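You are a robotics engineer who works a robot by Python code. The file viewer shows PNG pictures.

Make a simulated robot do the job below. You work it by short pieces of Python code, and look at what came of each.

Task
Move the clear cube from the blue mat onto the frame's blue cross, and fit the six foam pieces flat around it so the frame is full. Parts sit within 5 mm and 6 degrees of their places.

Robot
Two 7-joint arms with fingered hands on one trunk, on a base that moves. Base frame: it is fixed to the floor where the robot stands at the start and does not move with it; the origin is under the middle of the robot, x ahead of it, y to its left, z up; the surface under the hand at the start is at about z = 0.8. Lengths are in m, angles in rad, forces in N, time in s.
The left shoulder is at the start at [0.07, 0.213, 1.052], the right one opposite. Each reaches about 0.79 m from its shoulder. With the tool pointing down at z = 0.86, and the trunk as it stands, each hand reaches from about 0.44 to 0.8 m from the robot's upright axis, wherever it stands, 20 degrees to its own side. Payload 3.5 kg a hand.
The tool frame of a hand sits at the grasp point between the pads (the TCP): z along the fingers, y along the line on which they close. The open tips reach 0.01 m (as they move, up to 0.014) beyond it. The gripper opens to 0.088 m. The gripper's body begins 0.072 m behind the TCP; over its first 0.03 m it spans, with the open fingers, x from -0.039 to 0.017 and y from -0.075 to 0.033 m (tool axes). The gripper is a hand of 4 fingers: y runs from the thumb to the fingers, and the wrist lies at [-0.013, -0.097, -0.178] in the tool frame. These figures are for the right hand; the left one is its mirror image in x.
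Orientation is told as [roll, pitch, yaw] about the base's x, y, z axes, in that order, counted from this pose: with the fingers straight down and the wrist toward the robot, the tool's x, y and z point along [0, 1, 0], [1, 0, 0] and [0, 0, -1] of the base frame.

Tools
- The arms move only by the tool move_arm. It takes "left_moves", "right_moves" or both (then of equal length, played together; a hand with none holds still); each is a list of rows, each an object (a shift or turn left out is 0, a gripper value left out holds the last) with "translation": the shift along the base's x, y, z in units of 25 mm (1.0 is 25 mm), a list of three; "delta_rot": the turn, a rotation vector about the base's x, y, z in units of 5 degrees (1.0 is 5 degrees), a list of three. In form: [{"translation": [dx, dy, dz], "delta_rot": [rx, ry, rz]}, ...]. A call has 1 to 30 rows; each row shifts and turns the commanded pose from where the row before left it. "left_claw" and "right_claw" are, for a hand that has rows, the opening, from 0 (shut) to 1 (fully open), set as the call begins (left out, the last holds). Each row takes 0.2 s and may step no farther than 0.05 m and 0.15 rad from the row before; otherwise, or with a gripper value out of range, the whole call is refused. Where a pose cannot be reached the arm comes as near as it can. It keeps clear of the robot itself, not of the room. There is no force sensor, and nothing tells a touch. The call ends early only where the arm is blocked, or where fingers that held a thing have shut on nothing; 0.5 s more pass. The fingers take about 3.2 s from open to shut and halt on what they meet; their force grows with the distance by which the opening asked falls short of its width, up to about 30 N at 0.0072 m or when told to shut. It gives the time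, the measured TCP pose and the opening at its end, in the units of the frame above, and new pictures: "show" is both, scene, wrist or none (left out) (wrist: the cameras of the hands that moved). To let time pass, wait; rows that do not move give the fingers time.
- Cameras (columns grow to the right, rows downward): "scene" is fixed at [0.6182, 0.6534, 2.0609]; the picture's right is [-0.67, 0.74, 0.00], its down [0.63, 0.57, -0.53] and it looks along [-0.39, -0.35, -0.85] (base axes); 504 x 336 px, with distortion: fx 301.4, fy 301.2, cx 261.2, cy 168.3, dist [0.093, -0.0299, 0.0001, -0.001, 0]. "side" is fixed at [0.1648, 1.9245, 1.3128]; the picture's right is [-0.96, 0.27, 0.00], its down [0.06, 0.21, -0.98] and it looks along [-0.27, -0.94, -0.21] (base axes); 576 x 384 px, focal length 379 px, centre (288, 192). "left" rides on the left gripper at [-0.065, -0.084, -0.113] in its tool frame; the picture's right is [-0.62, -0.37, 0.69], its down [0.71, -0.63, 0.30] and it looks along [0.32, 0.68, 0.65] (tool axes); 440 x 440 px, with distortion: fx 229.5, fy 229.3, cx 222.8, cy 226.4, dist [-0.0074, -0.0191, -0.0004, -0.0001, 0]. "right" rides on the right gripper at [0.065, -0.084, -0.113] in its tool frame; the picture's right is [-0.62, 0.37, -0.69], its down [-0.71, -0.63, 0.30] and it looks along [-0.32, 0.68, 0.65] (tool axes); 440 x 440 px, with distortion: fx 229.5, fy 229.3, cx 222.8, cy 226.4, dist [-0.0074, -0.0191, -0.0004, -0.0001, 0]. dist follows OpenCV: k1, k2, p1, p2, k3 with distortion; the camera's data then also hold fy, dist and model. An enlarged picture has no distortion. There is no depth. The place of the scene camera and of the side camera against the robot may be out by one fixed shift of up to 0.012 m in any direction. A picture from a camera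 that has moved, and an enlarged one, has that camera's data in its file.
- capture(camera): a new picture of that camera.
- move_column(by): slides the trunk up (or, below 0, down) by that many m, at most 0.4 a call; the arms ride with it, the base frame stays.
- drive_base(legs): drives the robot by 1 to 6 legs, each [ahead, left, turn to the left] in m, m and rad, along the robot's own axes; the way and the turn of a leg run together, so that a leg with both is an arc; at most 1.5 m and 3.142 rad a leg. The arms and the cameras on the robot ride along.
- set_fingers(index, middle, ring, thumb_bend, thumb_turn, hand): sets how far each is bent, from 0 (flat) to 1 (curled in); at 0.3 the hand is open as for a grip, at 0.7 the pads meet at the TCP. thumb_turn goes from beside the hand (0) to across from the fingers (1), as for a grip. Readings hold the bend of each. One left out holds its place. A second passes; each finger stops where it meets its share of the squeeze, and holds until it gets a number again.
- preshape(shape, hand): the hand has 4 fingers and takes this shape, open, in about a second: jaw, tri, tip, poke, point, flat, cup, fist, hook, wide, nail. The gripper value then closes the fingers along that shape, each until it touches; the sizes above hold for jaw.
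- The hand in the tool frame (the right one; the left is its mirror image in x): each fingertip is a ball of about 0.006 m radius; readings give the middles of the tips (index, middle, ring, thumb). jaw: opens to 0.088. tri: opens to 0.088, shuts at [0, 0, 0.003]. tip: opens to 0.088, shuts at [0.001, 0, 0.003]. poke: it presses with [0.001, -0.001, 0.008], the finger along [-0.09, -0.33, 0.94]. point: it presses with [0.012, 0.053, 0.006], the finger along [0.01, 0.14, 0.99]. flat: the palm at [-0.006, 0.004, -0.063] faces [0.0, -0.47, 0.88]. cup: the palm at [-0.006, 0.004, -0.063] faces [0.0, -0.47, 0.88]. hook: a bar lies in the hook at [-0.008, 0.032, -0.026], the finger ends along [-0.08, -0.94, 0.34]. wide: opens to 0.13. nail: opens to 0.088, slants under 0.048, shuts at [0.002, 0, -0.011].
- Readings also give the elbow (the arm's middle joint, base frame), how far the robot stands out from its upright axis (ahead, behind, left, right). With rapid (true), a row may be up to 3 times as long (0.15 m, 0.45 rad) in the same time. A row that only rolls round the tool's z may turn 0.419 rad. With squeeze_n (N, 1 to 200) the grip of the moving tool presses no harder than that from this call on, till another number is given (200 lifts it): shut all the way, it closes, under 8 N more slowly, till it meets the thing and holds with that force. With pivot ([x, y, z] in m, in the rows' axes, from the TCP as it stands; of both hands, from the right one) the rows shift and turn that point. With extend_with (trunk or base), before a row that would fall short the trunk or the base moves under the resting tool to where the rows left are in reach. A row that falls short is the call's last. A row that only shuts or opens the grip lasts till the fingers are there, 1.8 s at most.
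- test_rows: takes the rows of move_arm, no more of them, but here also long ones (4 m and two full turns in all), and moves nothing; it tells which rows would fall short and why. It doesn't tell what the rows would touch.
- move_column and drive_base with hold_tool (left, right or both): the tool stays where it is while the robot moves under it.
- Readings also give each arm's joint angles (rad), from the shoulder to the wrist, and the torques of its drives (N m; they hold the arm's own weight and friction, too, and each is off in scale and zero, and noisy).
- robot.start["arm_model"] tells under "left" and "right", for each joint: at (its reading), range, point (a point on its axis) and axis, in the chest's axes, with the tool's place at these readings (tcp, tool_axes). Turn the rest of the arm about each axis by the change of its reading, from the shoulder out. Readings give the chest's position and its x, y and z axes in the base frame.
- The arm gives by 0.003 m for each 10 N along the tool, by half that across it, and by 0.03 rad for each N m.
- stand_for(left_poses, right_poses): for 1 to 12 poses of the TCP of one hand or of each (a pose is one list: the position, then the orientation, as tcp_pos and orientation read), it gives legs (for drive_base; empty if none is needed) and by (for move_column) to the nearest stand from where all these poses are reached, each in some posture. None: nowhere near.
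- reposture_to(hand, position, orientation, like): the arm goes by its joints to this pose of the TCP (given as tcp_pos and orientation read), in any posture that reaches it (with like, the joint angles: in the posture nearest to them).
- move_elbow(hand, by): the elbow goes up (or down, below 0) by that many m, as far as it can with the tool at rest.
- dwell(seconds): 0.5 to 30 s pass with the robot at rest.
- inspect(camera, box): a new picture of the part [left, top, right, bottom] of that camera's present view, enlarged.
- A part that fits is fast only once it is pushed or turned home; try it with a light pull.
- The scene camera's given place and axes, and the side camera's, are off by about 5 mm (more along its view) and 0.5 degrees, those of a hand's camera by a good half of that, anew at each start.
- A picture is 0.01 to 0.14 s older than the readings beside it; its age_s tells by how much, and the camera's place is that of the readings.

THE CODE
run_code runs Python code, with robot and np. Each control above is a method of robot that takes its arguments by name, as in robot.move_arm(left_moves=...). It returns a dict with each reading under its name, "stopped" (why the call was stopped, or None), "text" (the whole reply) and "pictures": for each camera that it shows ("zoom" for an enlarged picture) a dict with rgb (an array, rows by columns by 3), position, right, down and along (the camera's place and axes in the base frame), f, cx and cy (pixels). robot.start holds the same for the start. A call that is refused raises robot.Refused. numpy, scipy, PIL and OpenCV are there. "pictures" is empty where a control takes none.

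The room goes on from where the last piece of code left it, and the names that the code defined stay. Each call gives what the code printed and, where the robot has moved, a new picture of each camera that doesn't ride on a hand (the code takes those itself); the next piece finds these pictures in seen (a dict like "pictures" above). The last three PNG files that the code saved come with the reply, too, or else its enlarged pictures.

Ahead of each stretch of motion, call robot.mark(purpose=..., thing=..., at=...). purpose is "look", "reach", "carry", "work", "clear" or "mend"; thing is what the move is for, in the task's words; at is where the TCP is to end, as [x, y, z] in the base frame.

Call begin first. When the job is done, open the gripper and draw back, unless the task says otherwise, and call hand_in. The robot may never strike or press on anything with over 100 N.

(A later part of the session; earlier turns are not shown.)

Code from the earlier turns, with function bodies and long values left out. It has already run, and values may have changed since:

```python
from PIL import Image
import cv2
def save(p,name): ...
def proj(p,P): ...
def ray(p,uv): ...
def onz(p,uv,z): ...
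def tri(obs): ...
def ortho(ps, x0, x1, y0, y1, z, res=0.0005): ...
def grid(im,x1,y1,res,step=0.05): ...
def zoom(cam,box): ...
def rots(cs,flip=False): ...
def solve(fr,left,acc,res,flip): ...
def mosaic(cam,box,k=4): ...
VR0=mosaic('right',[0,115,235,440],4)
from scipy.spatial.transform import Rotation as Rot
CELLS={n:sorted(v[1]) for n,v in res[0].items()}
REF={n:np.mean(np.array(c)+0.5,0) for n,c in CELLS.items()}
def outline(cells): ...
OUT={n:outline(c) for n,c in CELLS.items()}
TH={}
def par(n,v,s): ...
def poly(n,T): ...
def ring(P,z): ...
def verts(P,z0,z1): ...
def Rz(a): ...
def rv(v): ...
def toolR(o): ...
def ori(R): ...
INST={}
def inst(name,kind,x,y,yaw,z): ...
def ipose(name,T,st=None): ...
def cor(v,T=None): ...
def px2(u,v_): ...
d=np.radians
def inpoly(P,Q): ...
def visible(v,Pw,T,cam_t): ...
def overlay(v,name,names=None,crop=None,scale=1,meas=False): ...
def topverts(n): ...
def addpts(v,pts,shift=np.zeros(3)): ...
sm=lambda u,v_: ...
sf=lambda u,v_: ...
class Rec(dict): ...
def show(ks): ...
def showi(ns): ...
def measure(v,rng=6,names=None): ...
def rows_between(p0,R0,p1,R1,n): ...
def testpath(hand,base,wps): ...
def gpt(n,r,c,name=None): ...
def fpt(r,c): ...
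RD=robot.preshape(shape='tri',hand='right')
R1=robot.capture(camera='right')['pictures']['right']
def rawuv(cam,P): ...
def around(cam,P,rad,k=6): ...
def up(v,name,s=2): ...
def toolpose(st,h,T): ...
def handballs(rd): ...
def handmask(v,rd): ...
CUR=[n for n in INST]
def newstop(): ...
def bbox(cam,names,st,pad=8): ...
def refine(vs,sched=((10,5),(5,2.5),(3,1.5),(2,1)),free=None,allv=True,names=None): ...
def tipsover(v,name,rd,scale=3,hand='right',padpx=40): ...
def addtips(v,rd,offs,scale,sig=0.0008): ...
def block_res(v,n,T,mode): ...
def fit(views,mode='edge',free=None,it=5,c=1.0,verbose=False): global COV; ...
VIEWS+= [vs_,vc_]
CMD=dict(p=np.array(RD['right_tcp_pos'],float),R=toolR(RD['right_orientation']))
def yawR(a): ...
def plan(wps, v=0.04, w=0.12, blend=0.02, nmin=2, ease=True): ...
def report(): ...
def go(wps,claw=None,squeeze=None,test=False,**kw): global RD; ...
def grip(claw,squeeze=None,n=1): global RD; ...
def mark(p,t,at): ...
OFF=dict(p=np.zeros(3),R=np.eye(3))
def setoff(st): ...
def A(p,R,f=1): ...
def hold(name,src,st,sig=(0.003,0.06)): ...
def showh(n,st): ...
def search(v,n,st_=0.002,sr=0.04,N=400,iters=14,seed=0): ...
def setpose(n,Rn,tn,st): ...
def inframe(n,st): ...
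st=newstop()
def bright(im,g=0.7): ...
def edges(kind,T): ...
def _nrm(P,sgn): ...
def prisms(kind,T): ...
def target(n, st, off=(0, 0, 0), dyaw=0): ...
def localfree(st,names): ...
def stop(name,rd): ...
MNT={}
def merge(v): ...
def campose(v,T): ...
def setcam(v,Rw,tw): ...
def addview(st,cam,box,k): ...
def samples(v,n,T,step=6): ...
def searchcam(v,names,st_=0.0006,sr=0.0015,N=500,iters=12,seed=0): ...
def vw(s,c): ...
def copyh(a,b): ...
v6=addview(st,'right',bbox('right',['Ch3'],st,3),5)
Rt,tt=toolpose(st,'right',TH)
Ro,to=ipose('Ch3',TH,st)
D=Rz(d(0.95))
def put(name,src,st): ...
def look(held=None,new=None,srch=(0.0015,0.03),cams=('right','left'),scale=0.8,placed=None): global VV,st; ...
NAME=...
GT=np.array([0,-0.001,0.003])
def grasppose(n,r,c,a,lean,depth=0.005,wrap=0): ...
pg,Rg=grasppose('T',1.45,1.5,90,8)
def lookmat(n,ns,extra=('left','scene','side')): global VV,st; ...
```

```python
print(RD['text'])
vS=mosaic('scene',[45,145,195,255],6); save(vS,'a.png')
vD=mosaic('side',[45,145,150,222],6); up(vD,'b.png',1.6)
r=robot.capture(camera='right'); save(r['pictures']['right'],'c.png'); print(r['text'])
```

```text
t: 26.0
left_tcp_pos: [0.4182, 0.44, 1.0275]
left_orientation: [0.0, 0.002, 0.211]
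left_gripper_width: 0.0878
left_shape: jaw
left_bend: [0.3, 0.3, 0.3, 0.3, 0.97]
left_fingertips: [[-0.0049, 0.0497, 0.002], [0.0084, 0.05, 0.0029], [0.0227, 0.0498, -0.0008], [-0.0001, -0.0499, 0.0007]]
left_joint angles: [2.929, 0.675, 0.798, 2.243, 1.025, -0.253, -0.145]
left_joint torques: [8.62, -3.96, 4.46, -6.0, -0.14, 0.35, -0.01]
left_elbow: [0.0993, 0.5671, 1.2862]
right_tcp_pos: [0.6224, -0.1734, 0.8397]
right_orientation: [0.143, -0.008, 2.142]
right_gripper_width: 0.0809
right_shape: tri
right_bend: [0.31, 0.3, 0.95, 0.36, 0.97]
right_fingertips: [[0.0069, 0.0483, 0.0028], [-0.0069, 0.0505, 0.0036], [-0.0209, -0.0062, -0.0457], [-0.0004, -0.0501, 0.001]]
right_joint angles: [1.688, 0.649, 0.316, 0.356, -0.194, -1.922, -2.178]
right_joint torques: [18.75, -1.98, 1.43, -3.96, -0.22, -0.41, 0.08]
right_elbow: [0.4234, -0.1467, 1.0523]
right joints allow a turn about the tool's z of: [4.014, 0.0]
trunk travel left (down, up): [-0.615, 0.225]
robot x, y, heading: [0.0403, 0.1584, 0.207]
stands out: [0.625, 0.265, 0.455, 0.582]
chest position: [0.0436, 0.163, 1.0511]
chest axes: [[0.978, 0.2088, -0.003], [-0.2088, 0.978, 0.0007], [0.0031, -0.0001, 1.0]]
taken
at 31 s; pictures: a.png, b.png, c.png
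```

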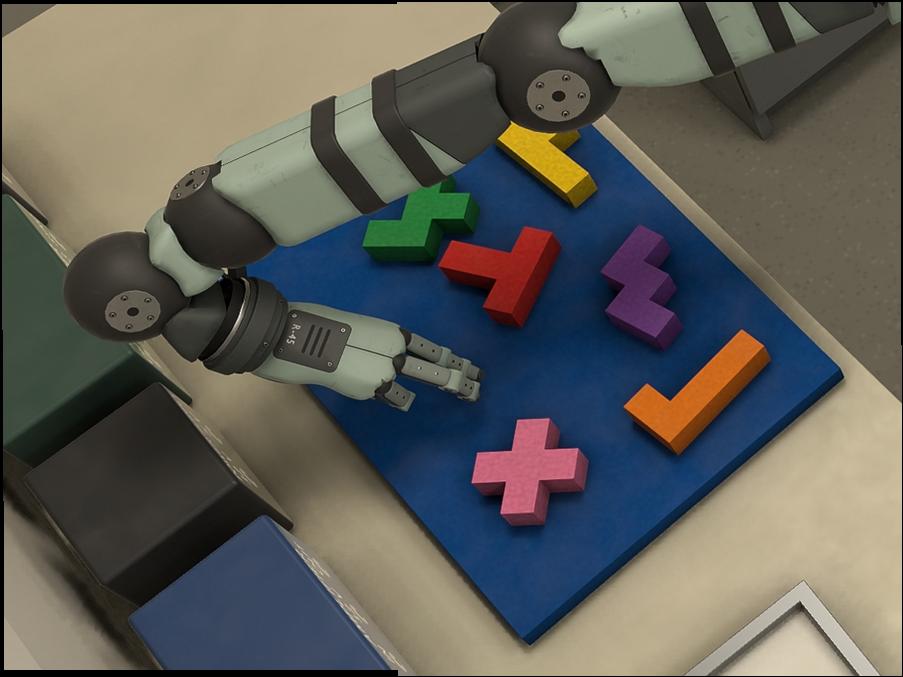

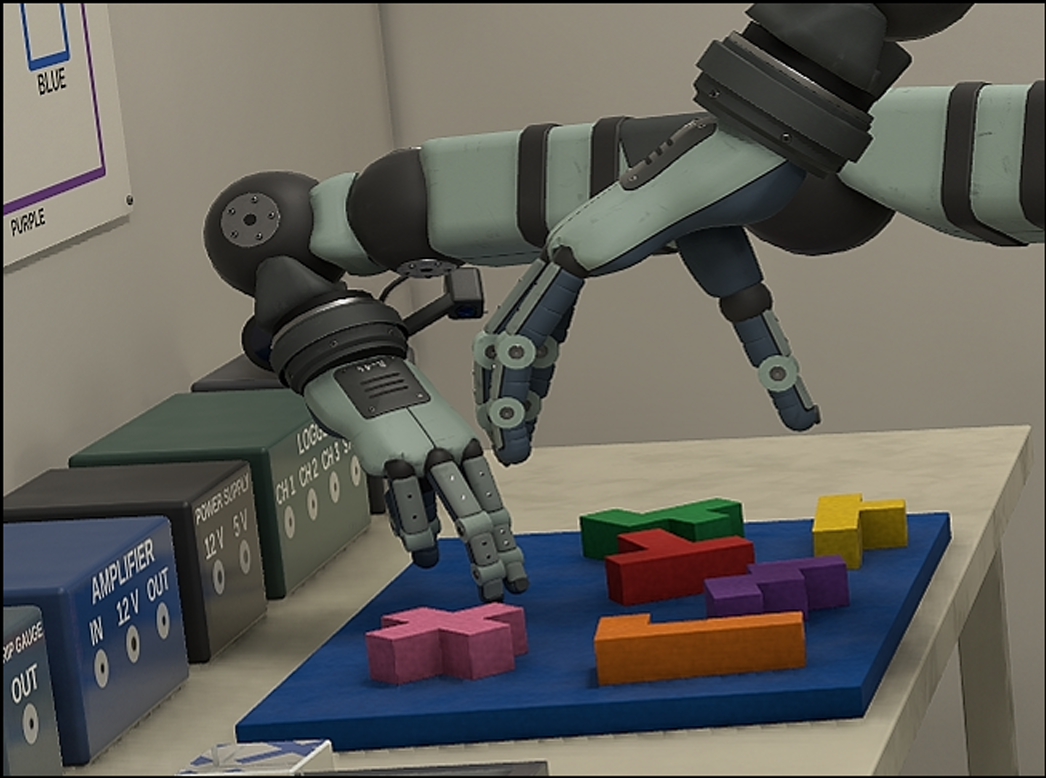

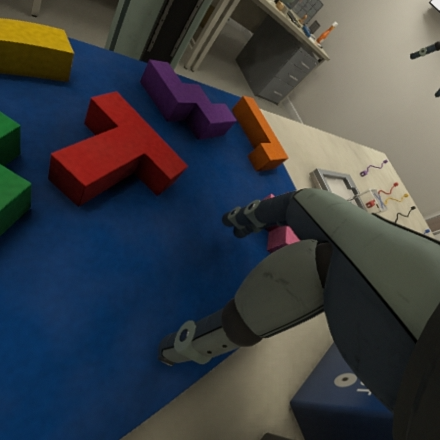

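```python
VIEWS.remove(VV[0]) if False else None
VIEWS[:]=[v for v in VIEWS if v is not VV[0]]
vS['st']=st; handmask(vS,RD); c=cor(vS)
pts=onz(c,np.array([(528,226),(561,236),(519,309),(486,299),(452,239),(440,262)],float),TH['zm']+TH['h']); print(np.round(pts,4))
for n in 'XLWYF': inst(n+'1',n,TH[n+'0x'],TH[n+'0y'],TH[n+'0a'],'zm')
bar=pts[:4].mean(0); tip=pts[4:].mean(0); u=(tip-bar)[:2]; u/=np.linalg.norm(u)
inst('T1','T',*(bar[:2]+u*0.6*0.024),np.arctan2(u[1],u[0])+np.pi/2,'zm')
N1=[n+'1' for n in 'XTLWYF']; vS['inst']=N1+['mat']; vS['skip']=['mat']
vR=addview(st,'right',[0,10,300,230],3); vR['inst']=N1+['mat']; vR['skip']=['mat']; VIEWS.pop()
refine([vS],((4,2),(3,1.5),(2,1)),free=lambda k:k[:2] in N1,allv=False)
showi([n+s for n in 'XTLWYF' for s in '01'])
a=robot.capture(camera='right'); b=robot.capture(camera='right'); print(a.keys(),a.get('t'),b.get('t'))
print(np.abs(a['pictures']['right']['rgb'].astype(int)-r['pictures']['right']['rgb']).max(2).__gt__(30).sum())
overlay(vR,'a.png')
```

```text
[[ 0.4905 -0.2095  0.8411]
 [ 0.4788 -0.184   0.8411]
 [ 0.537  -0.1558  0.8411]
 [ 0.5486 -0.1806  0.8411]
 [ 0.5361 -0.2423  0.8411]
 [ 0.5536 -0.2322  0.8411]]
s8 scene X1:70/0.07 T1:69/0.08 L1:84/0.15 W1:65/0.07 Y1:49/0.10 F1:59/0.09
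X0 x 0.6071 y -0.0497 yaw 45.22
X1 x 0.6071 y -0.0497 yaw 45.18
T0 x 0.6135 y -0.1652 yaw 32.67
T1 x 0.5248 y -0.1967 yaw 29.10
L0 x 0.4898 y -0.0091 yaw 186.09
L1 x 0.4897 y -0.0092 yaw 186.05
W0 x 0.4637 y -0.1091 yaw 194.39
W1 x 0.4636 y -0.1091 yaw 194.45
Y0 x 0.4413 y -0.2630 yaw 4.32
Y1 x 0.4414 y -0.2629 yaw 4.61
F0 x 0.5392 y -0.2815 yaw 42.72
F1 x 0.5393 y -0.2814 yaw 42.81
dict_keys(['stopped', 'text', 'taken', 'pictures']) None None
0
at 34 s; pictures: a.png
```

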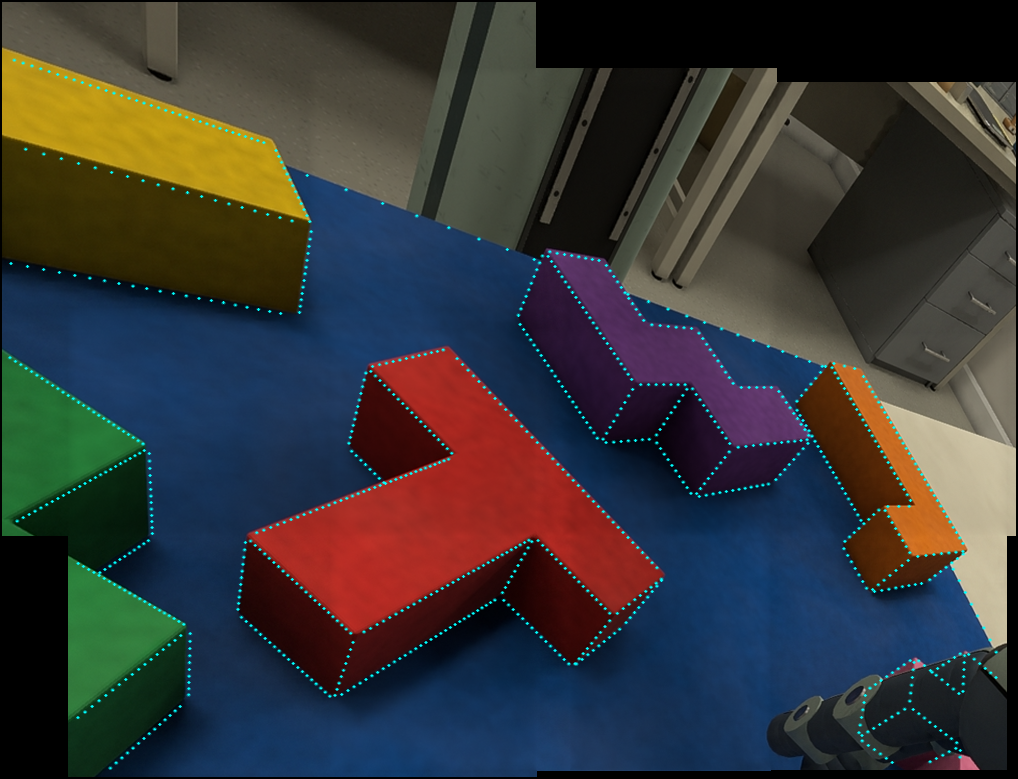

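```python
def toptex(v,n,res=0.0002):
    g=np.arange(0.05,-0.05,-res); X,Y=np.meshgrid(g,g,indexing='ij'); P=np.stack([X,Y,np.full_like(X,TH['h'])],-1)
    R,t=ipose(n,TH,v['st']); uv=proj(cor(v),P@R.T+t).astype(np.float32)-0.5
    im=cv2.remap(v['rgb'][...,0].astype(np.float32),uv[...,0],uv[...,1],cv2.INTER_CUBIC); ok=cv2.remap(v['valid'].astype(np.float32),uv[...,0],uv[...,1],cv2.INTER_LINEAR)>0.99
    m=cv2.erode((inpoly(poly(INST[n]['kind'],TH),P)&ok).astype(np.uint8),np.ones((13,13))).astype(np.float32)
    bl=lambda s:cv2.GaussianBlur(im*m,(0,0),s)/np.maximum(cv2.GaussianBlur(m,(0,0),s),1e-3)
    return (bl(2)-bl(10))*m,m
refine([vR],((8,4),(4,2),(2,1)),free=lambda k:k[:2]=='T1' or k.startswith(st+'right'),allv=False)
t0_,m0=toptex(VR0,'T0'); t2,m2=toptex(vw('s3','right'),'T0'); t1,m1=toptex(vR,'T1')
def ncc(a,ma,b,mb):
    best=-1
    for i in range(-4,5):
        for j in range(-4,5):
            b2=np.roll(b,(i,j),(0,1)); m=ma*np.roll(mb,(i,j),(0,1)); best=max(best,(a*b2*m).sum()/np.sqrt((a*a*m).sum()*(b2*b2*m).sum()))
    return round(float(best),2)
print('old-old',ncc(t0_,m0,t2,m2),'same',ncc(t2,m2,t1,m1),ncc(t0_,m0,t1,m1),'mirrored',ncc(t2,m2,t1[::-1],m1[::-1]),ncc(t0_,m0,t1[::-1],m1[::-1]))
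Image.fromarray(np.clip(128+40*np.hstack([t0_,t2,t1]),0,255).astype(np.uint8)).save('a.png')
for cam,f in(('scene','b'),('side','c')):
    a=robot.capture(camera=cam)['pictures'][cam]['rgb'].astype(float); b=robot.start['pictures'][cam]['rgb'].astype(float)
    Image.fromarray(cv2.resize(np.clip(128+2*(a-b),0,255).astype(np.uint8),None,fx=2,fy=2)).save(f+'.png')
```

```text
s8 right T1:320/0.20 L1:144/0.22 W1:179/0.19 Y1:101/1.33 F1:139/0.34
old-old 0.9 same 0.83 0.81 mirrored 0.09 0.11
at 37 s; pictures: a.png, b.png, c.png
```

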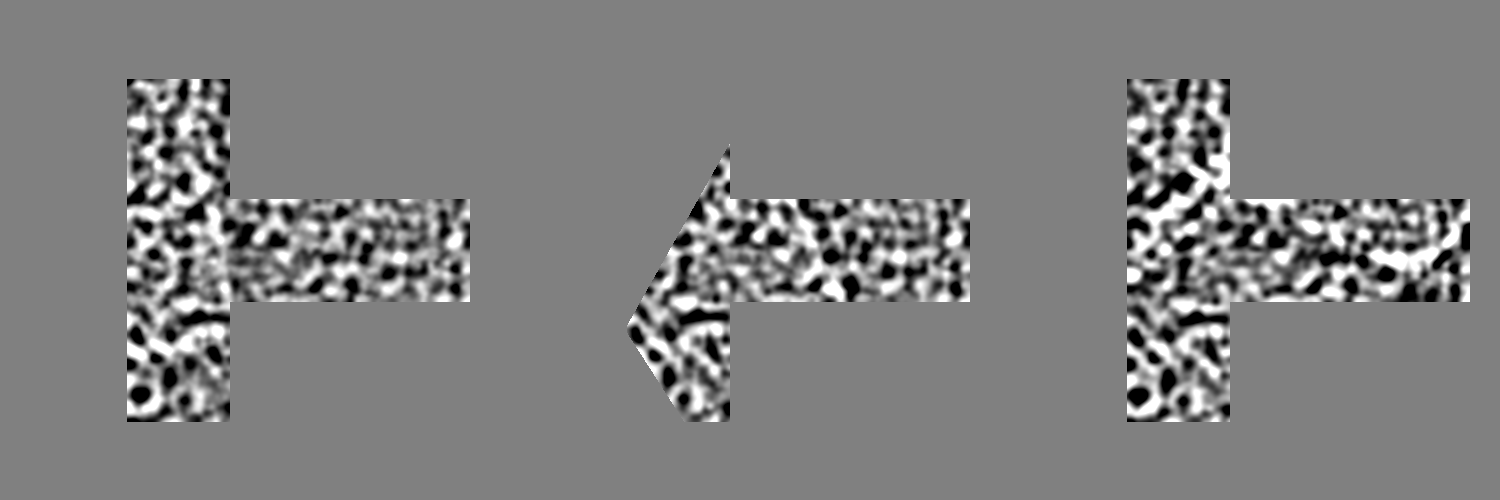

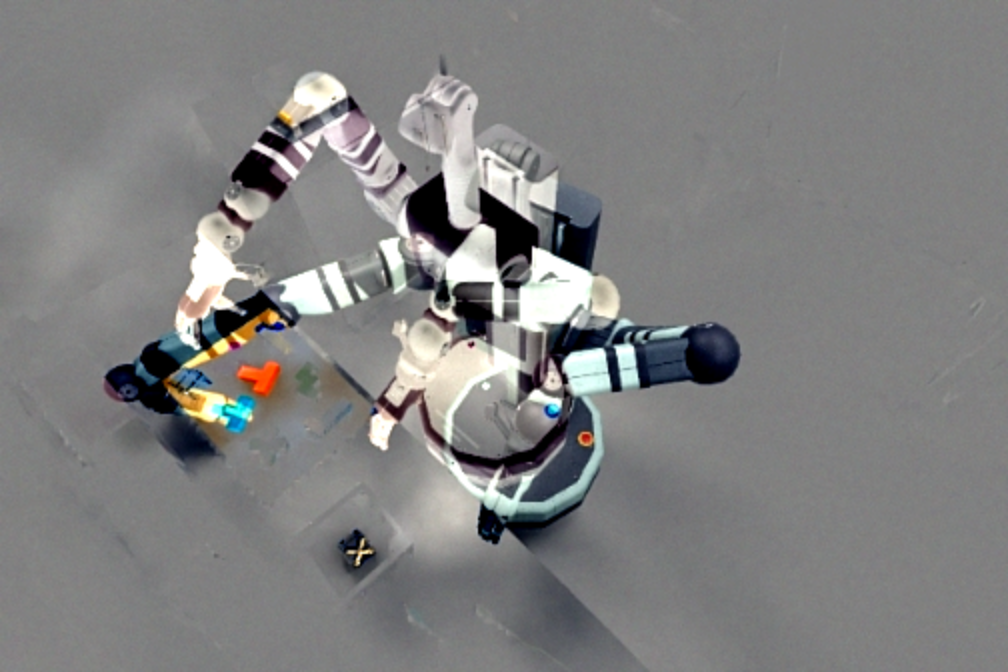

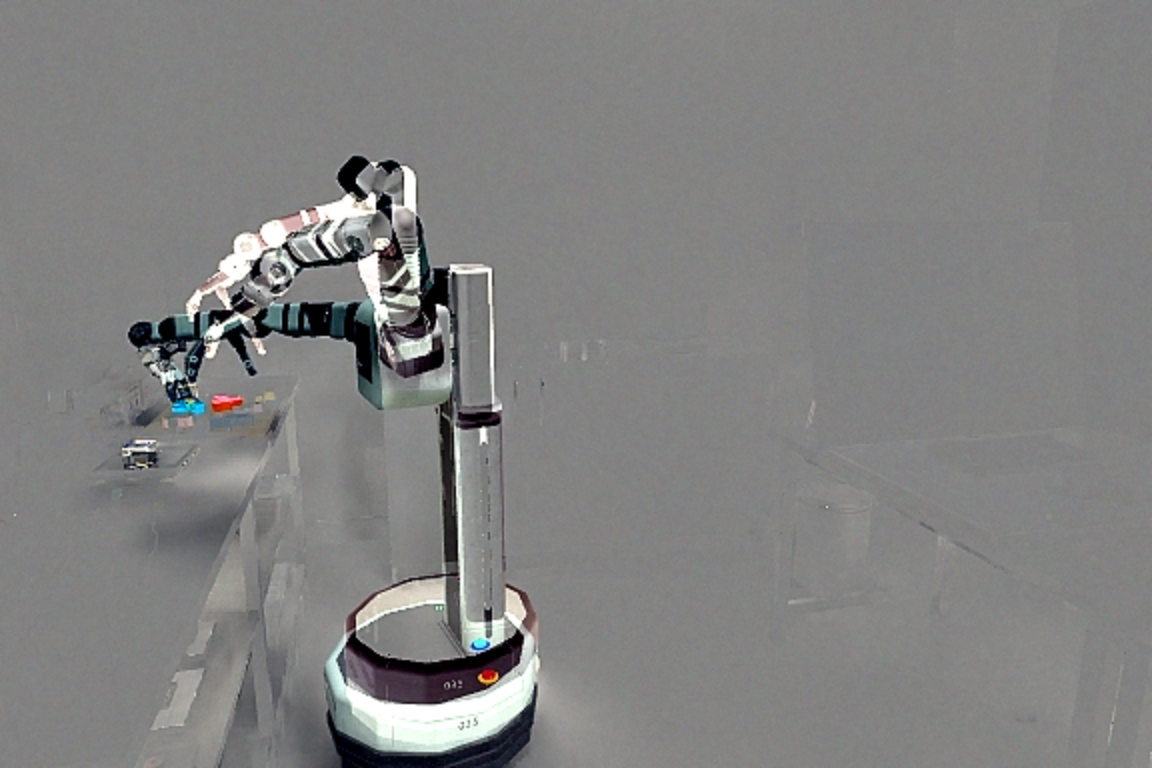

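```python
SRC={n:n+'0' for n in 'XLWYF'}; SRC['T']='T1'; CUR[CUR.index('T0')]='T1'
vS['inst']=['T1','mat']; vS['m']={'T1':vS['m']['T1']}; VIEWS.append(vS)
def grasppose(n,r,c,a,lean,depth=0.005):
    yaw=np.degrees(TH[SRC[n]+'a'])+a; R=yawR(yaw)@rv([0,d(lean),0])
    return np.r_[gpt(n,r,c,SRC[n]),TH['zm']+TH['h']-depth]-R@GT,R
GR={'T':(1.5,0.5,0,-8),'Y':(1.0,3.55,0,8),'W':(4.48,1.0,90,-12),'L':(4.1,5.5,90,0),'X':(4.5,3.58,0,18),'F':(2.5,4.5,0,0)}
OP={'T':0.086,'Y':0.064,'W':0.064,'L':0.042,'X':0.086,'F':0.086}
im=np.full((700,950,3),40,np.uint8); tp=lambda P:np.stack([(0.06-P[...,1])/0.0005,(0.72-P[...,0])/0.0005],-1).astype(np.int32)
for n in GR:
    R,t=ipose(SRC[n],TH); cv2.fillPoly(im,[tp(np.c_[poly(n,TH),np.zeros(len(OUT[n][0]))]@R.T+t)],(90,90,150))
for n in GR:
    p,R=grasppose(n,*GR[n]); w=OP[n]/2+0.006
    for q in ([0.007,w,0.003],[-0.007,w,0.003],[-0.007,w+0.011,-0.003],[0,-w,0.003]):
        u=tp(R@q+p); cv2.circle(im,(int(u[0]),int(u[1])),14,(255,255,0),1); cv2.putText(im,n,(int(u[0])-5,int(u[1])+5),0,0.45,(255,255,255))
    print(n,np.round(p,4),np.round(np.degrees(ori(R)),1))
Image.fromarray(im).save('a.png')
```

```text
T [ 0.5185 -0.1831  0.839 ] [-8.   0.  29.2]
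Y [ 0.436  -0.2746  0.839 ] [8.  0.  4.3]
W [ 0.4612 -0.1182  0.839 ] [-12.    0.  -75.6]
L [ 0.4846 -0.0058  0.8391] [  0.    0.  -83.9]
X [ 0.6098 -0.0509  0.8389] [18.   0.  45.2]
F [ 0.5364 -0.2841  0.8391] [ 0.   0.  42.7]
at 37 s; pictures: a.png
```

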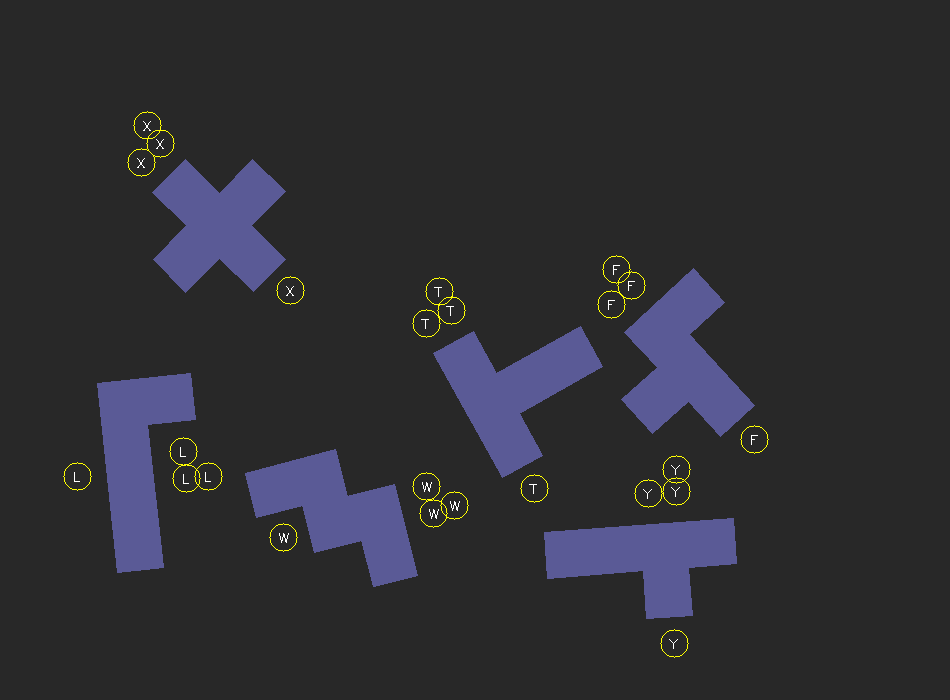

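```python
def lookmat(n,ns,extra=('left','scene','side'),allv=False):
    global st,VV
    st=newstop(); b=bbox('right',ns,st,10); b=[max(b[0],0),max(b[1],0),min(b[2],350),min(b[3],440)]
    v=addview(st,'right',b,3); v['inst']=[m for m in CUR if INST[m].get('z')=='zm' or m=='mat']; print('score',round(searchcam(v,v['inst']),2)); VV=[v]
    pl=[m for m in CUR if m=='frame' or INST[m].get('z')=='zf']
    for cam in extra:
        w=addview(st,cam,bbox(cam,pl,st,3),5 if cam=='left' else 6); w['inst']=list(pl); VV.append(w)
        if cam=='left': searchcam(w,['frame'])
    refine(VV,((3,1.5),(2,1),(2,1)),free=None if allv else localfree(st,[]),allv=allv); setoff(st)
    if allv:
        for m in pl:
            if m!='frame': inframe(m,st)
    R,t=toolpose(st,'right',TH); print('hand from grasp pose mm',np.round(Rz(ori(Rg)[2]).T@(t-pg)*1000,2),'deg',np.round(Rot.from_matrix(R@Rg.T).as_rotvec(degrees=True),2),'OFF',np.round(OFF['p']*1000,2))
    overlay(v,'a.png',scale=0.8)
pg,Rg=grasppose('T',*GR['T'])
mark('mend',NAME['T'],pg)
OFF['p']=np.array([0.002,0.0015,-0.0013]); OFF['R']=np.eye(3)
go([(CMD['p']+[0,0,0.045],CMD['R'],0.5),A(pg+[0,0,0.04],Rg),A(pg+[0,0,0.022],Rg,0.3)],blend=0.02)
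lookmat('T',['T1','F0'],extra=()); print(RD['right_bend'])
```

```text
t 41.8 stopped None tcp [0.5202, -0.1831, 0.862] [-7.73 -0.06 29.11] err mm [-0.3 -1.5  2.3] deg [ 0.26  0.08 -0.08] w 0.0809
  tips [[0.0069, 0.0483, 0.0028], [-0.0069, 0.0505, 0.0036], [-0.0209, -0.0062, -0.0457], [-0.0004, -0.0501, 0.001]] q [2.85, 0.511, -0.796, 2.135, -0.44, -0.072, -1.159] tq [8.11, -9.03, 1.76, -2.56, -0.62, 0.33, 0.09] chest z 1.0514
score 0.72
s9 right T1:161/0.29 Y0:15/0.12 F0:188/0.18 mat:10/0.55
hand from grasp pose mm [ 1.35 -0.22 22.95] deg [ 0.2   0.07 -0.15] OFF [ 0.72  1.03 -2.25]
[0.31, 0.3, 0.95, 0.36, 0.97]
at 42 s; pictures: scene, side, a.png
```

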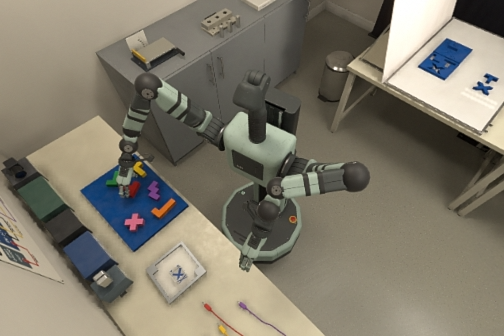

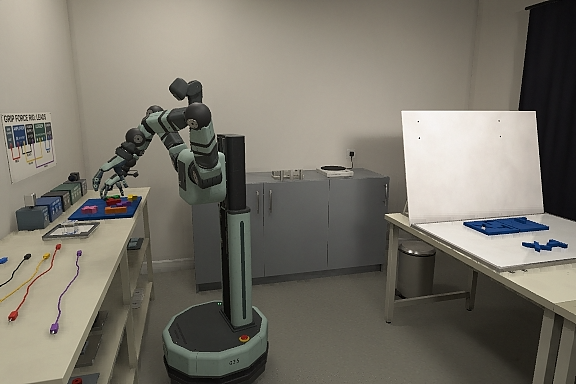

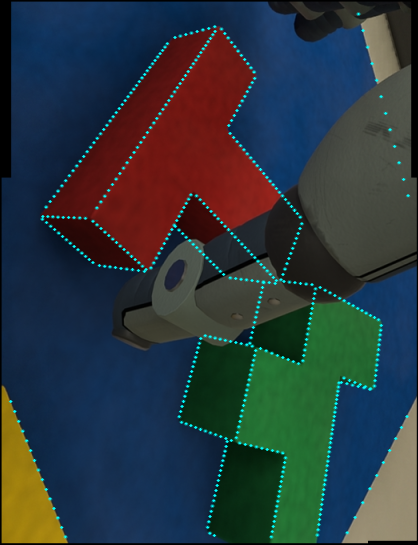

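```python
r=robot.capture(camera='right')['pictures']['right']
a=np.hstack([R1['rgb'][170:400,130:360],r['rgb'][170:400,130:360]])
Image.fromarray(bright(cv2.resize(a,None,fx=3,fy=3,interpolation=cv2.INTER_CUBIC))).save('a.png')
up(around('side',np.array(RD['right_tcp_pos']),20),'b.png')
```

```text
at 45 s; pictures: a.png, b.png
```

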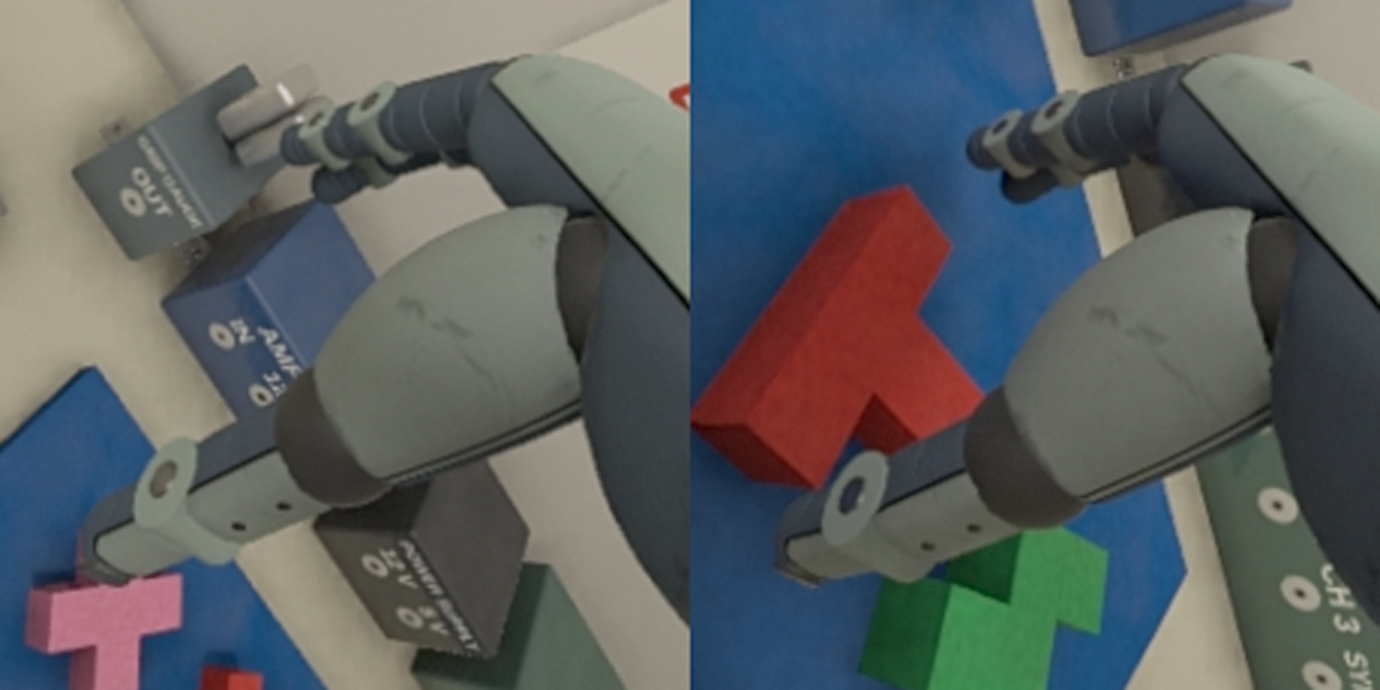

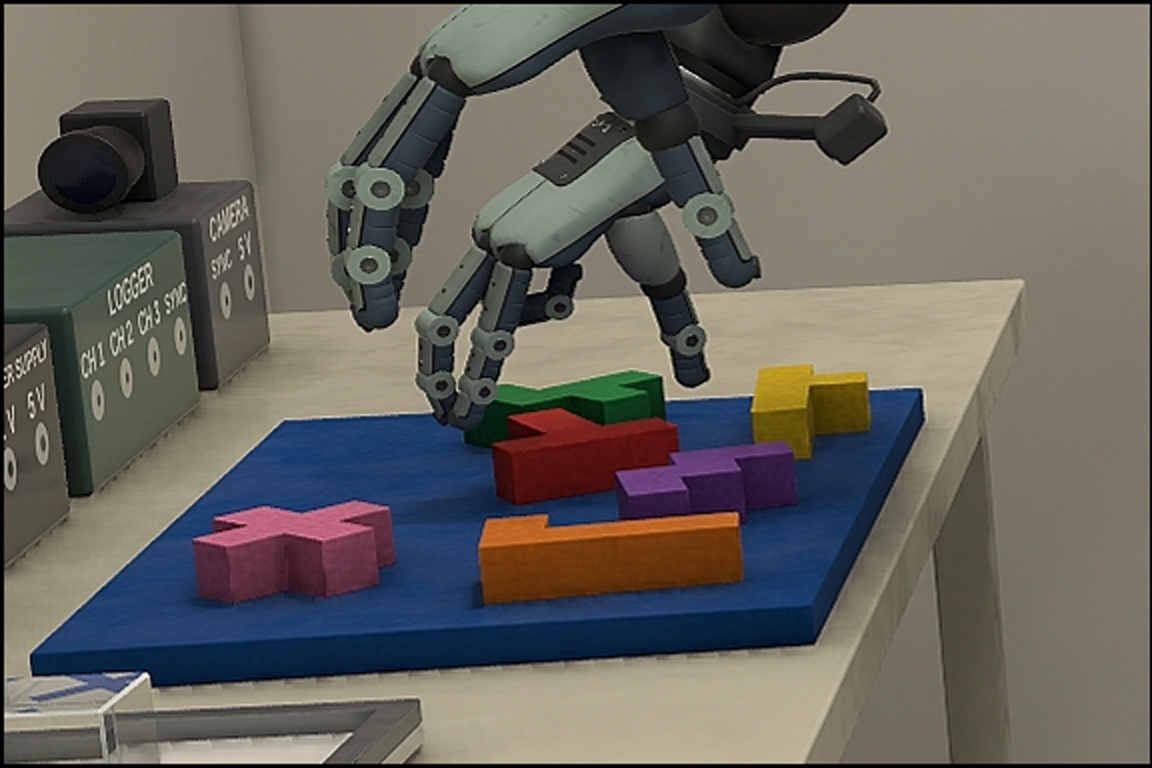

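```python
mark('reach',NAME['T'],pg)
go([A(pg,Rg,0.3)])
grip(0,squeeze=5)
def lookgrip(n):
    global st,VV
    st=newstop(); new=n+'g'; hold(new,SRC[n],st); b=bbox('right',[new],st,25)
    v=addview(st,'right',b,3.5); v['inst']=[m for m in CUR if INST[m].get('z')=='zm' or m==new]; VV=[v]
    print('score',round(search(v,new,0.0015,0.03),2)); refine([v],((3,1.5),(2,1)),free=localfree(st,[new]),allv=False); showh(new,st); overlay(v,'a.png')
lookgrip('T'); up(around('side',np.array(RD['right_tcp_pos']),20),'b.png')
```

```text
t 46.3 stopped None tcp [0.5175, -0.1842, 0.8387] [-7.73 -0.06 29.11] err mm [-1.7 -2.2  1.9] deg [ 0.46  0.15 -0.23] w 0.0809
  tips [[0.0069, 0.0483, 0.0028], [-0.0069, 0.0505, 0.0036], [-0.0209, -0.0062, -0.0457], [-0.0004, -0.0501, 0.001]] q [2.707, 0.494, -0.831, 2.126, -0.583, 0.002, -1.162] tq [8.62, -7.74, 0.37, -2.44, -0.75, 0.32, 0.02] chest z 1.0523
t 48.1 stopped None tcp [0.5176, -0.184, 0.8388] [-7.73  0.06 29.11] err mm [-1.6 -2.   2. ] deg [ 0.4   0.25 -0.23] w 0.0757
  tips [[0.0072, 0.0442, 0.0046], [-0.0066, 0.0402, 0.0032], [-0.0206, -0.0065, -0.0502], [-0.0001, -0.0403, 0.0034]] q [2.707, 0.494, -0.831, 2.126, -0.583, 0.002, -1.161] tq [9.18, -8.43, 0.35, -2.2, -0.61, 0.22, 0.07] chest z 1.0523
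score 0.69
s10 right Tg:124/0.11 W0:13/0.15 F0:56/0.07
Tg world [ 0.5257 -0.1961  0.8178] [-0.36 -0.73 28.52] | in tool [-11.53   0.73  22.48] [ 7.43 -0.61 -0.67] sd [0.16 0.18 0.26 0.22 0.25 0.14]
at 48 s; pictures: scene, side, a.png, b.png
```

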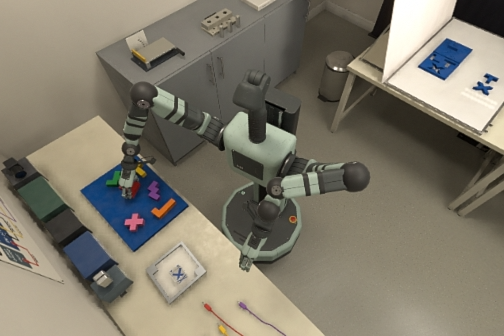

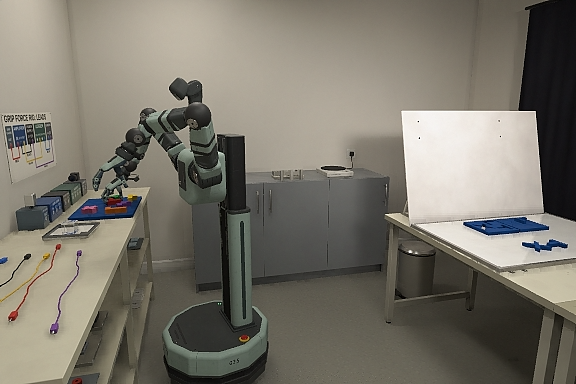

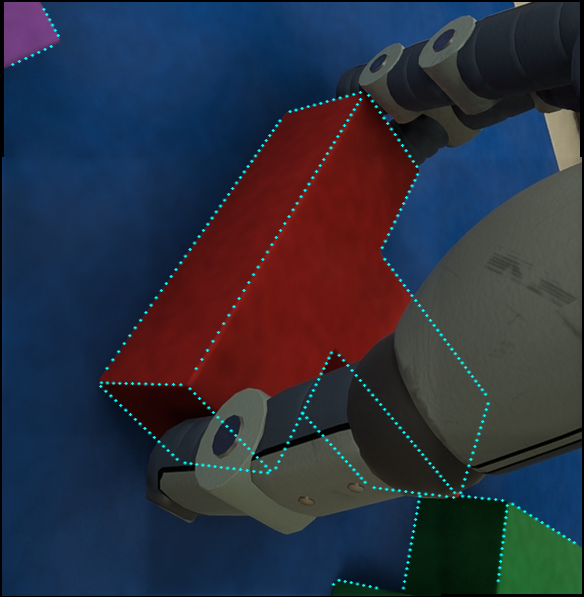

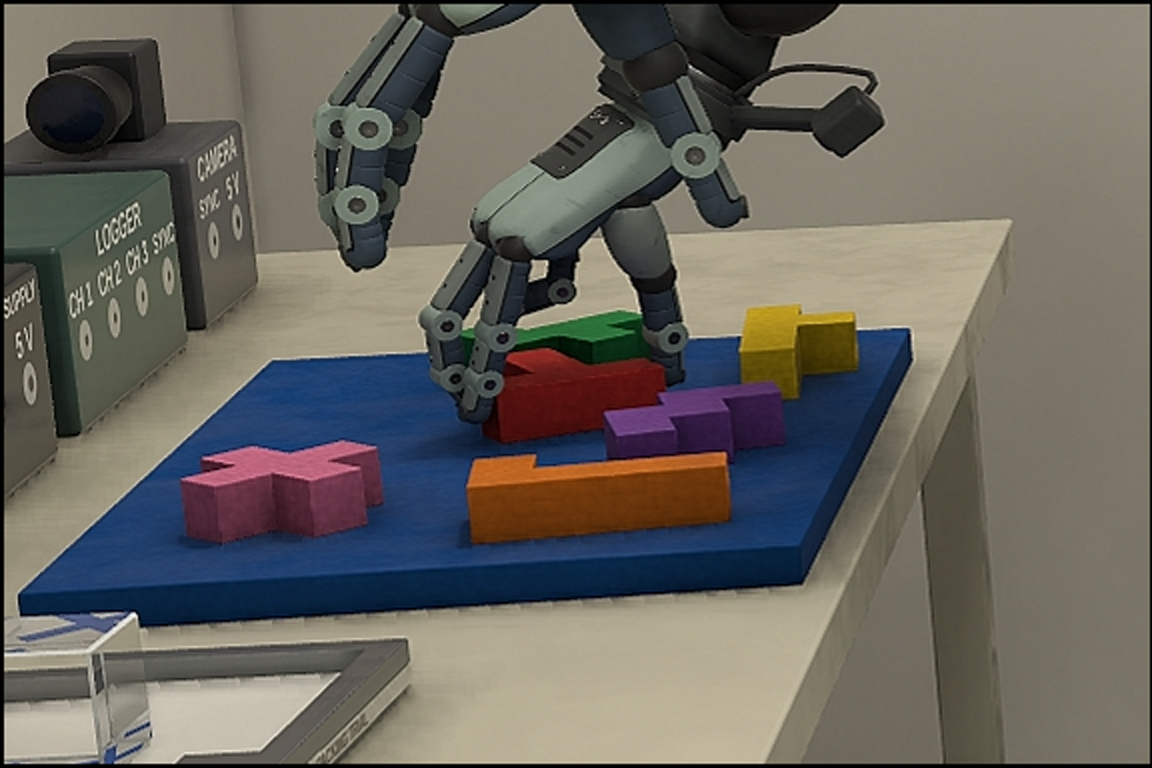

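```python
from scipy.optimize import minimize
OWN={c:n for n,cs in CELLS.items() for c in cs}
CON=[]
for (r,c),n in OWN.items():
    for dr,dc in((0,1),(1,0),(0,-1),(-1,0)):
        m=OWN.get((r+dr,c+dc),'#')
        if m==n or (m!='#' and (dr<0 or dc<0)): continue
        mid=np.array([r+.5+dr/2,c+.5+dc/2])
        for s in(-.48,.48): CON.append((n,m,mid+s*np.array([dc,dr]),-np.array([dr,dc],float)))
def gaps(P):
    def disp(n,q):
        if n=='#': return np.zeros(2)
        l=-(q-REF[n])*24; return P[n][:2]+d(P[n][2])*np.array([-l[1],l[0]])
    return np.array([(1.15 if m=='#' else 1.0)+(disp(m,q)-disp(n,q))@u if (n in P and (m in P or m=='#')) else 9 for n,m,q,u in CON])
def poseoff(n,s=None):
    R,t=ipose(n,TH,s); Rf,tf=ipose('frame',TH); k=INST[n]['kind']
    e=Rf.T@(t-tf)-np.r_[-(REF[k]-3)*TH['p'],TH['zf']]; return np.r_[e[:2]*1000,Rot.from_matrix(Rf.T@R).as_euler('xyz',degrees=True)[2]]
def placedP(): return {INST[n]['kind']:poseoff(n) for n in CUR if INST[n].get('z')=='zf'}
def pairgaps(P):
    o={}
    for (n,m,q,u),g in zip(CON,gaps(P)):
        if g<9: k=''.join(sorted(n+m)); o[k]=min(o.get(k,9),round(float(g),2))
    return o
def best():
    F=placedP(); fr=[n for n in CELLS if n not in F]
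    mk=lambda x:{**F,**{n:x[3*i:3*i+3] for i,n in enumerate(fr)}}
    x=minimize(lambda x:np.exp(-gaps(mk(x))/0.3).sum(),np.zeros(3*len(fr))).x; P=mk(x)
    print({n:np.round(v,2).tolist() for n,v in P.items()}); print(pairgaps(P)); return P
BP=best()
def tgt(name,z): b=BP[INST[name]['kind']]; return target(name,st,(b[0]/1000,b[1]/1000,z),b[2])
p,R=tgt('Tg',0); mark('carry',NAME['T'],p)
OFF['p']=np.array([0.0024,0.0013,-0.0012]); OFF['R']=np.eye(3); Rf=ipose('frame',TH)[0]
away=Rf@[0.004,0.004,0]
go([(CMD['p']+[0,0,0.065],CMD['R'],0.5),A(p+away+[0,0,0.085],R),A(p+away+[0,0,0.056],R,0.4)],blend=0.025)
look('Tg','Th1',(0.0015,0.05))
```

```text
{'C': [0.18, -0.33, -0.32], 'T': [0.14, -0.01, 0.03], 'Y': [0.12, -0.1, -0.03], 'F': [0.03, -0.21, -0.02], 'L': [-0.1, -0.14, -0.05], 'W': [-0.0, 0.01, -0.08], 'X': [-0.01, -0.12, -0.14]}
{'TY': 0.96, '#T': 1.01, 'CT': 0.83, 'TW': 1.08, '#Y': 1.0, 'FY': 1.07, '#F': 0.93, 'FL': 0.95, 'FX': 0.99, '#L': 0.96, 'CW': 1.18, '#W': 1.09, 'WX': 1.08, 'LX': 0.99, '#X': 1.11, 'CF': 0.75, 'CX': 0.88}
20 right hand would fall short: row 17 (row 17: the arm would meet the robot's body; short by 0.031 m and 0.035 rad; another posture of the arm reaches the last pose; with extend_with the robot looks for a place from which the rows are in reach)
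Traceback (most recent call last):
  File "code38", line 35, in <module>
    go([(CMD['p']+[0,0,0.065],CMD['R'],0.5),A(p+away+[0,0,0.085],R),A(p+away+[0,0,0.056],R,0.4)],blend=0.025)
    ~~^^^^^^^^^^^^^^^^^^^^^^^^^^^^^^^^^^^^^^^^^^^^^^^^^^^^^^^^^^^^^^^^^^^^^^^^^^^^^^^^^^^^^^^^^^^^^^^^^^^^^^^
  File "code17", line 38, in go
    assert 'every row' in tx
           ^^^^^^^^^^^^^^^^^
AssertionError
at 48 s; pictures: scene, side
```

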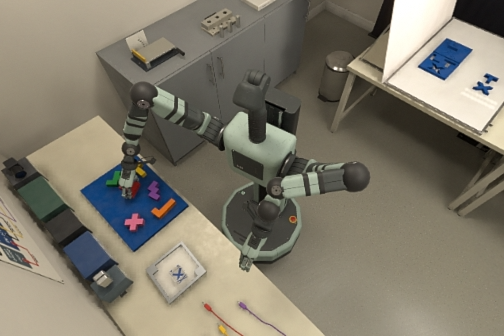

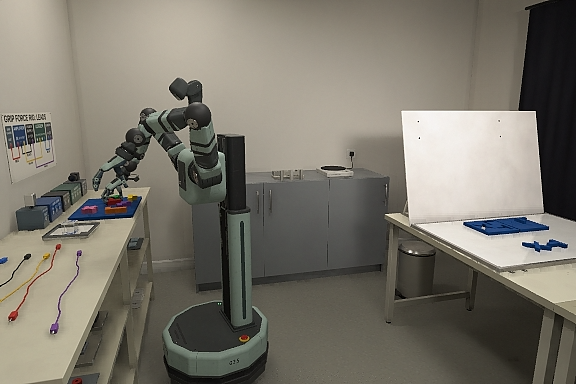

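```python
print(p,np.degrees(ori(R)))
up0=(CMD['p']+[0,0,0.065],CMD['R'],0.5)
go([up0,A(p+away+[0,0,0.062],R),A(p+away+[0,0,0.015],R,0.4)],test=True)
go([up0,A(p+away+[0,-0.2,0.062],R),A(p+away+[0,0,0.062],R),A(p+away+[0,0,0.015],R,0.4)],test=True)
go([up0,A(p+away+[0,-0.1,0.062],Rz(0.8)@R),A(p+away+[0,0,0.062],R),A(p+away+[0,0,0.015],R,0.4)],test=True)
go([up0,A(p+away+[0,0,0.062],R),A(p+away+[0,0,0.015],R,0.6)],test=True,v=0.03)
go([up0,A(p,R)],test=True)
rows,Q=plan([up0,A(p+away+[0,0,0.085],R),A(p+away+[0,0,0.056],R,0.4)],blend=0.025); print(np.round(Q[14:19],3)); print(robot.test_rows(right_moves=rows[:16]))
```

```text
[0.65823626 0.28273218 0.83154064] [-7.42507561  0.69012574 -4.44454953]
21 right hand would fall short: row 17 (row 17: the arm would meet the robot's body; short by 0.019 m and 0.017 rad; another posture of the arm reaches the last pose; with extend_with the robot looks for a place from which the rows are in reach)
23 right hand would fall short: row 18 (row 18: the arm would meet the robot's body; short by 0.006 m and 0.0 rad; another posture of the arm reaches the last pose; with extend_with the robot looks for a place from which the rows are in reach)
25 right hand would fall short: row 20 (row 20: the arm would meet the robot's body; short by 0.007 m and 0.052 rad; another posture of the arm reaches the last pose; with extend_with the robot looks for a place from which the rows are in reach)
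26 right hand would fall short: row 22 (row 22: the arm would meet the robot's body; short by 0.015 m and 0.017 rad; another posture of the arm reaches the last pose; with extend_with the robot looks for a place from which the rows are in reach)
18 every row is in reach
[[ 0.63   0.175  0.912 -0.133  0.009  0.064]
 [ 0.642  0.212  0.913 -0.132  0.01   0.017]
 [ 0.653  0.249  0.914 -0.131  0.011 -0.03 ]
 [ 0.662  0.279  0.914 -0.13   0.012 -0.067]
 [ 0.665  0.288  0.903 -0.13   0.012 -0.077]]
{'stopped': None, 'text': 'every row is in reach\nright fingertips at the last pose, as now bent (base frame): [[0.696, 0.254, 0.911], [0.692, 0.24, 0.914], [0.646, 0.234, 0.969], [0.612, 0.249, 0.914]]', 'every row is in reach': '', 'right fingertips at the last pose, as now bent (base frame)': [[0.696, 0.254, 0.911], [0.692, 0.24, 0.914], [0.646, 0.234, 0.969], [0.612, 0.249, 0.914]], 'pictures': {}}
at 48 s; pictures: scene, side
```

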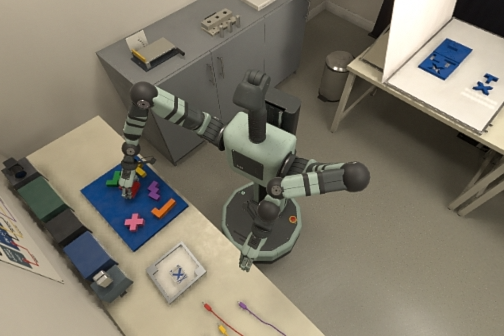

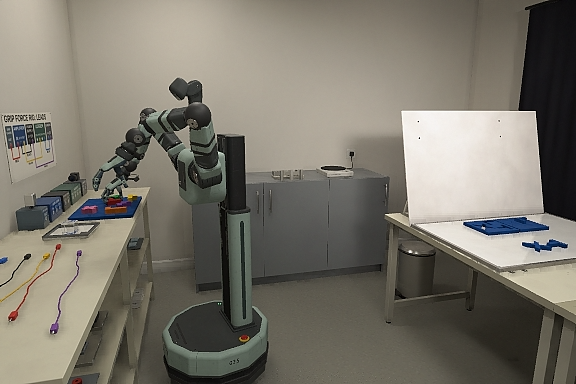

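```python
for H in (0.07,0.10):
    dz=np.array([0,0,H]); print('H',H)
    go([A(p+away+[0,0,0.075]-dz,R),A(p-dz,R,0.4)],test=True)
    go([A(p+away+[0,0.01,0.075]-dz,R),A(p+[0,0.012,0]-dz,R,0.4),A(p+[0,0.012,0.07]-dz,R,0.5)],test=True)
    for grp in ('YWL','XF'):
        cp,cR=CMD['p'],CMD['R']; rows=[]; W_=[(p-dz,R),(p+[0,0,0.06]-dz,R)]
        for n in grp:
            a,b=grasppose(n,*GR[n]); r_,c_,ya,le=GR[n]; Rp=yawR(ya-5)@rv([0,d(le),0]); q=np.r_[fpt(r_,c_),0.832]
            W_+=[(a-dz,b),(q+[0,0,0.06]-dz,Rp),(q-dz,Rp)]
        for a,b in W_:
            rows+=rows_between(cp,cR,a,b,2); cp,cR=a,b
        try: print(grp,robot.test_rows(right_moves=rows)['text'].split('\n')[0])
        except robot.Refused as e: print(e)
```

```text
H 0.07
20 right hand would fall short: row 15 (row 15: the arm would meet the robot's body; short by 0.006 m and 0.0 rad; another posture of the arm reaches the last pose; with extend_with the robot looks for a place from which the rows are in reach)
22 right hand would fall short: row 14 (row 14: the arm would meet the robot's body; short by 0.007 m and 0.0 rad; another posture of the arm reaches the last pose; with extend_with the robot looks for a place from which the rows are in reach)
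YWL every row is in reach
XF every row is in reach
H 0.1
20 every row is in reach
22 right hand would fall short: row 14 (row 14: the arm would meet the robot's body; short by 0.006 m and 0.0 rad; another posture of the arm reaches the last pose; with extend_with the robot looks for a place from which the rows are in reach)
YWL every row is in reach
XF every row is in reach
at 48 s; pictures: scene, side
```

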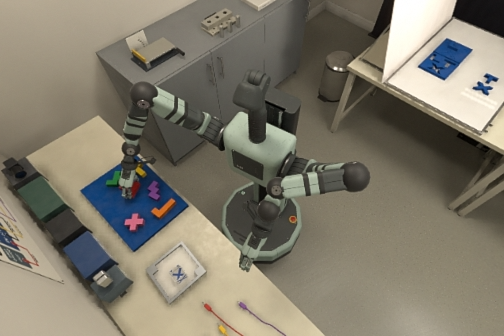

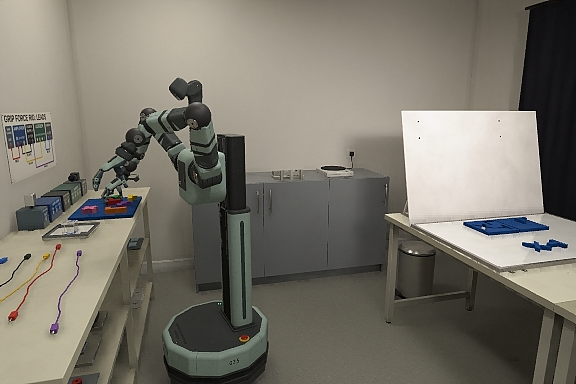

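```python
Lc=robot.capture(camera='left')['pictures']['left']; cor4=np.array([np.r_[fpt(r_,c_),0.83] for r_,c_ in((0,0),(0,6),(6,6),(6,0))])
for H,S in ((0.12,0),(0.14,0),(0.07,0.03),(0.1,0.03),(0.07,0.05)):
    dz=np.array([0,S,H]); print('H',H,'S',S,np.round(proj(Lc,cor4-dz)).tolist())
    go([A(p+away+[0,0.015,0.08]-dz,R),A(p+[0,0.015,0]-dz,R,0.4),A(p+[0,0.015,0.07]-dz,R,0.5)],test=True)
```

```text
H 0.12 S 0 [[353.0, 141.0], [430.0, 88.0], [493.0, 139.0], [395.0, 194.0]]
23 every row is in reach
H 0.14 S 0 [[356.0, 147.0], [432.0, 95.0], [492.0, 146.0], [397.0, 198.0]]
23 right hand would fall short: row 15 (row 15: joint 2 at its end (1 is at the shoulder); short by 0.005 m and 0.0 rad; another posture of the arm reaches the last pose; with extend_with the robot looks for a place from which the rows are in reach)
H 0.07 S 0.03 [[360.0, 115.0], [443.0, 53.0], [510.0, 105.0], [408.0, 167.0]]
22 every row is in reach
H 0.1 S 0.03 [[364.0, 124.0], [445.0, 67.0], [510.0, 118.0], [411.0, 177.0]]
22 every row is in reach
H 0.07 S 0.05 [[370.0, 106.0], [453.0, 45.0], [515.0, 98.0], [422.0, 158.0]]
22 every row is in reach
at 48 s; pictures: scene, side
```

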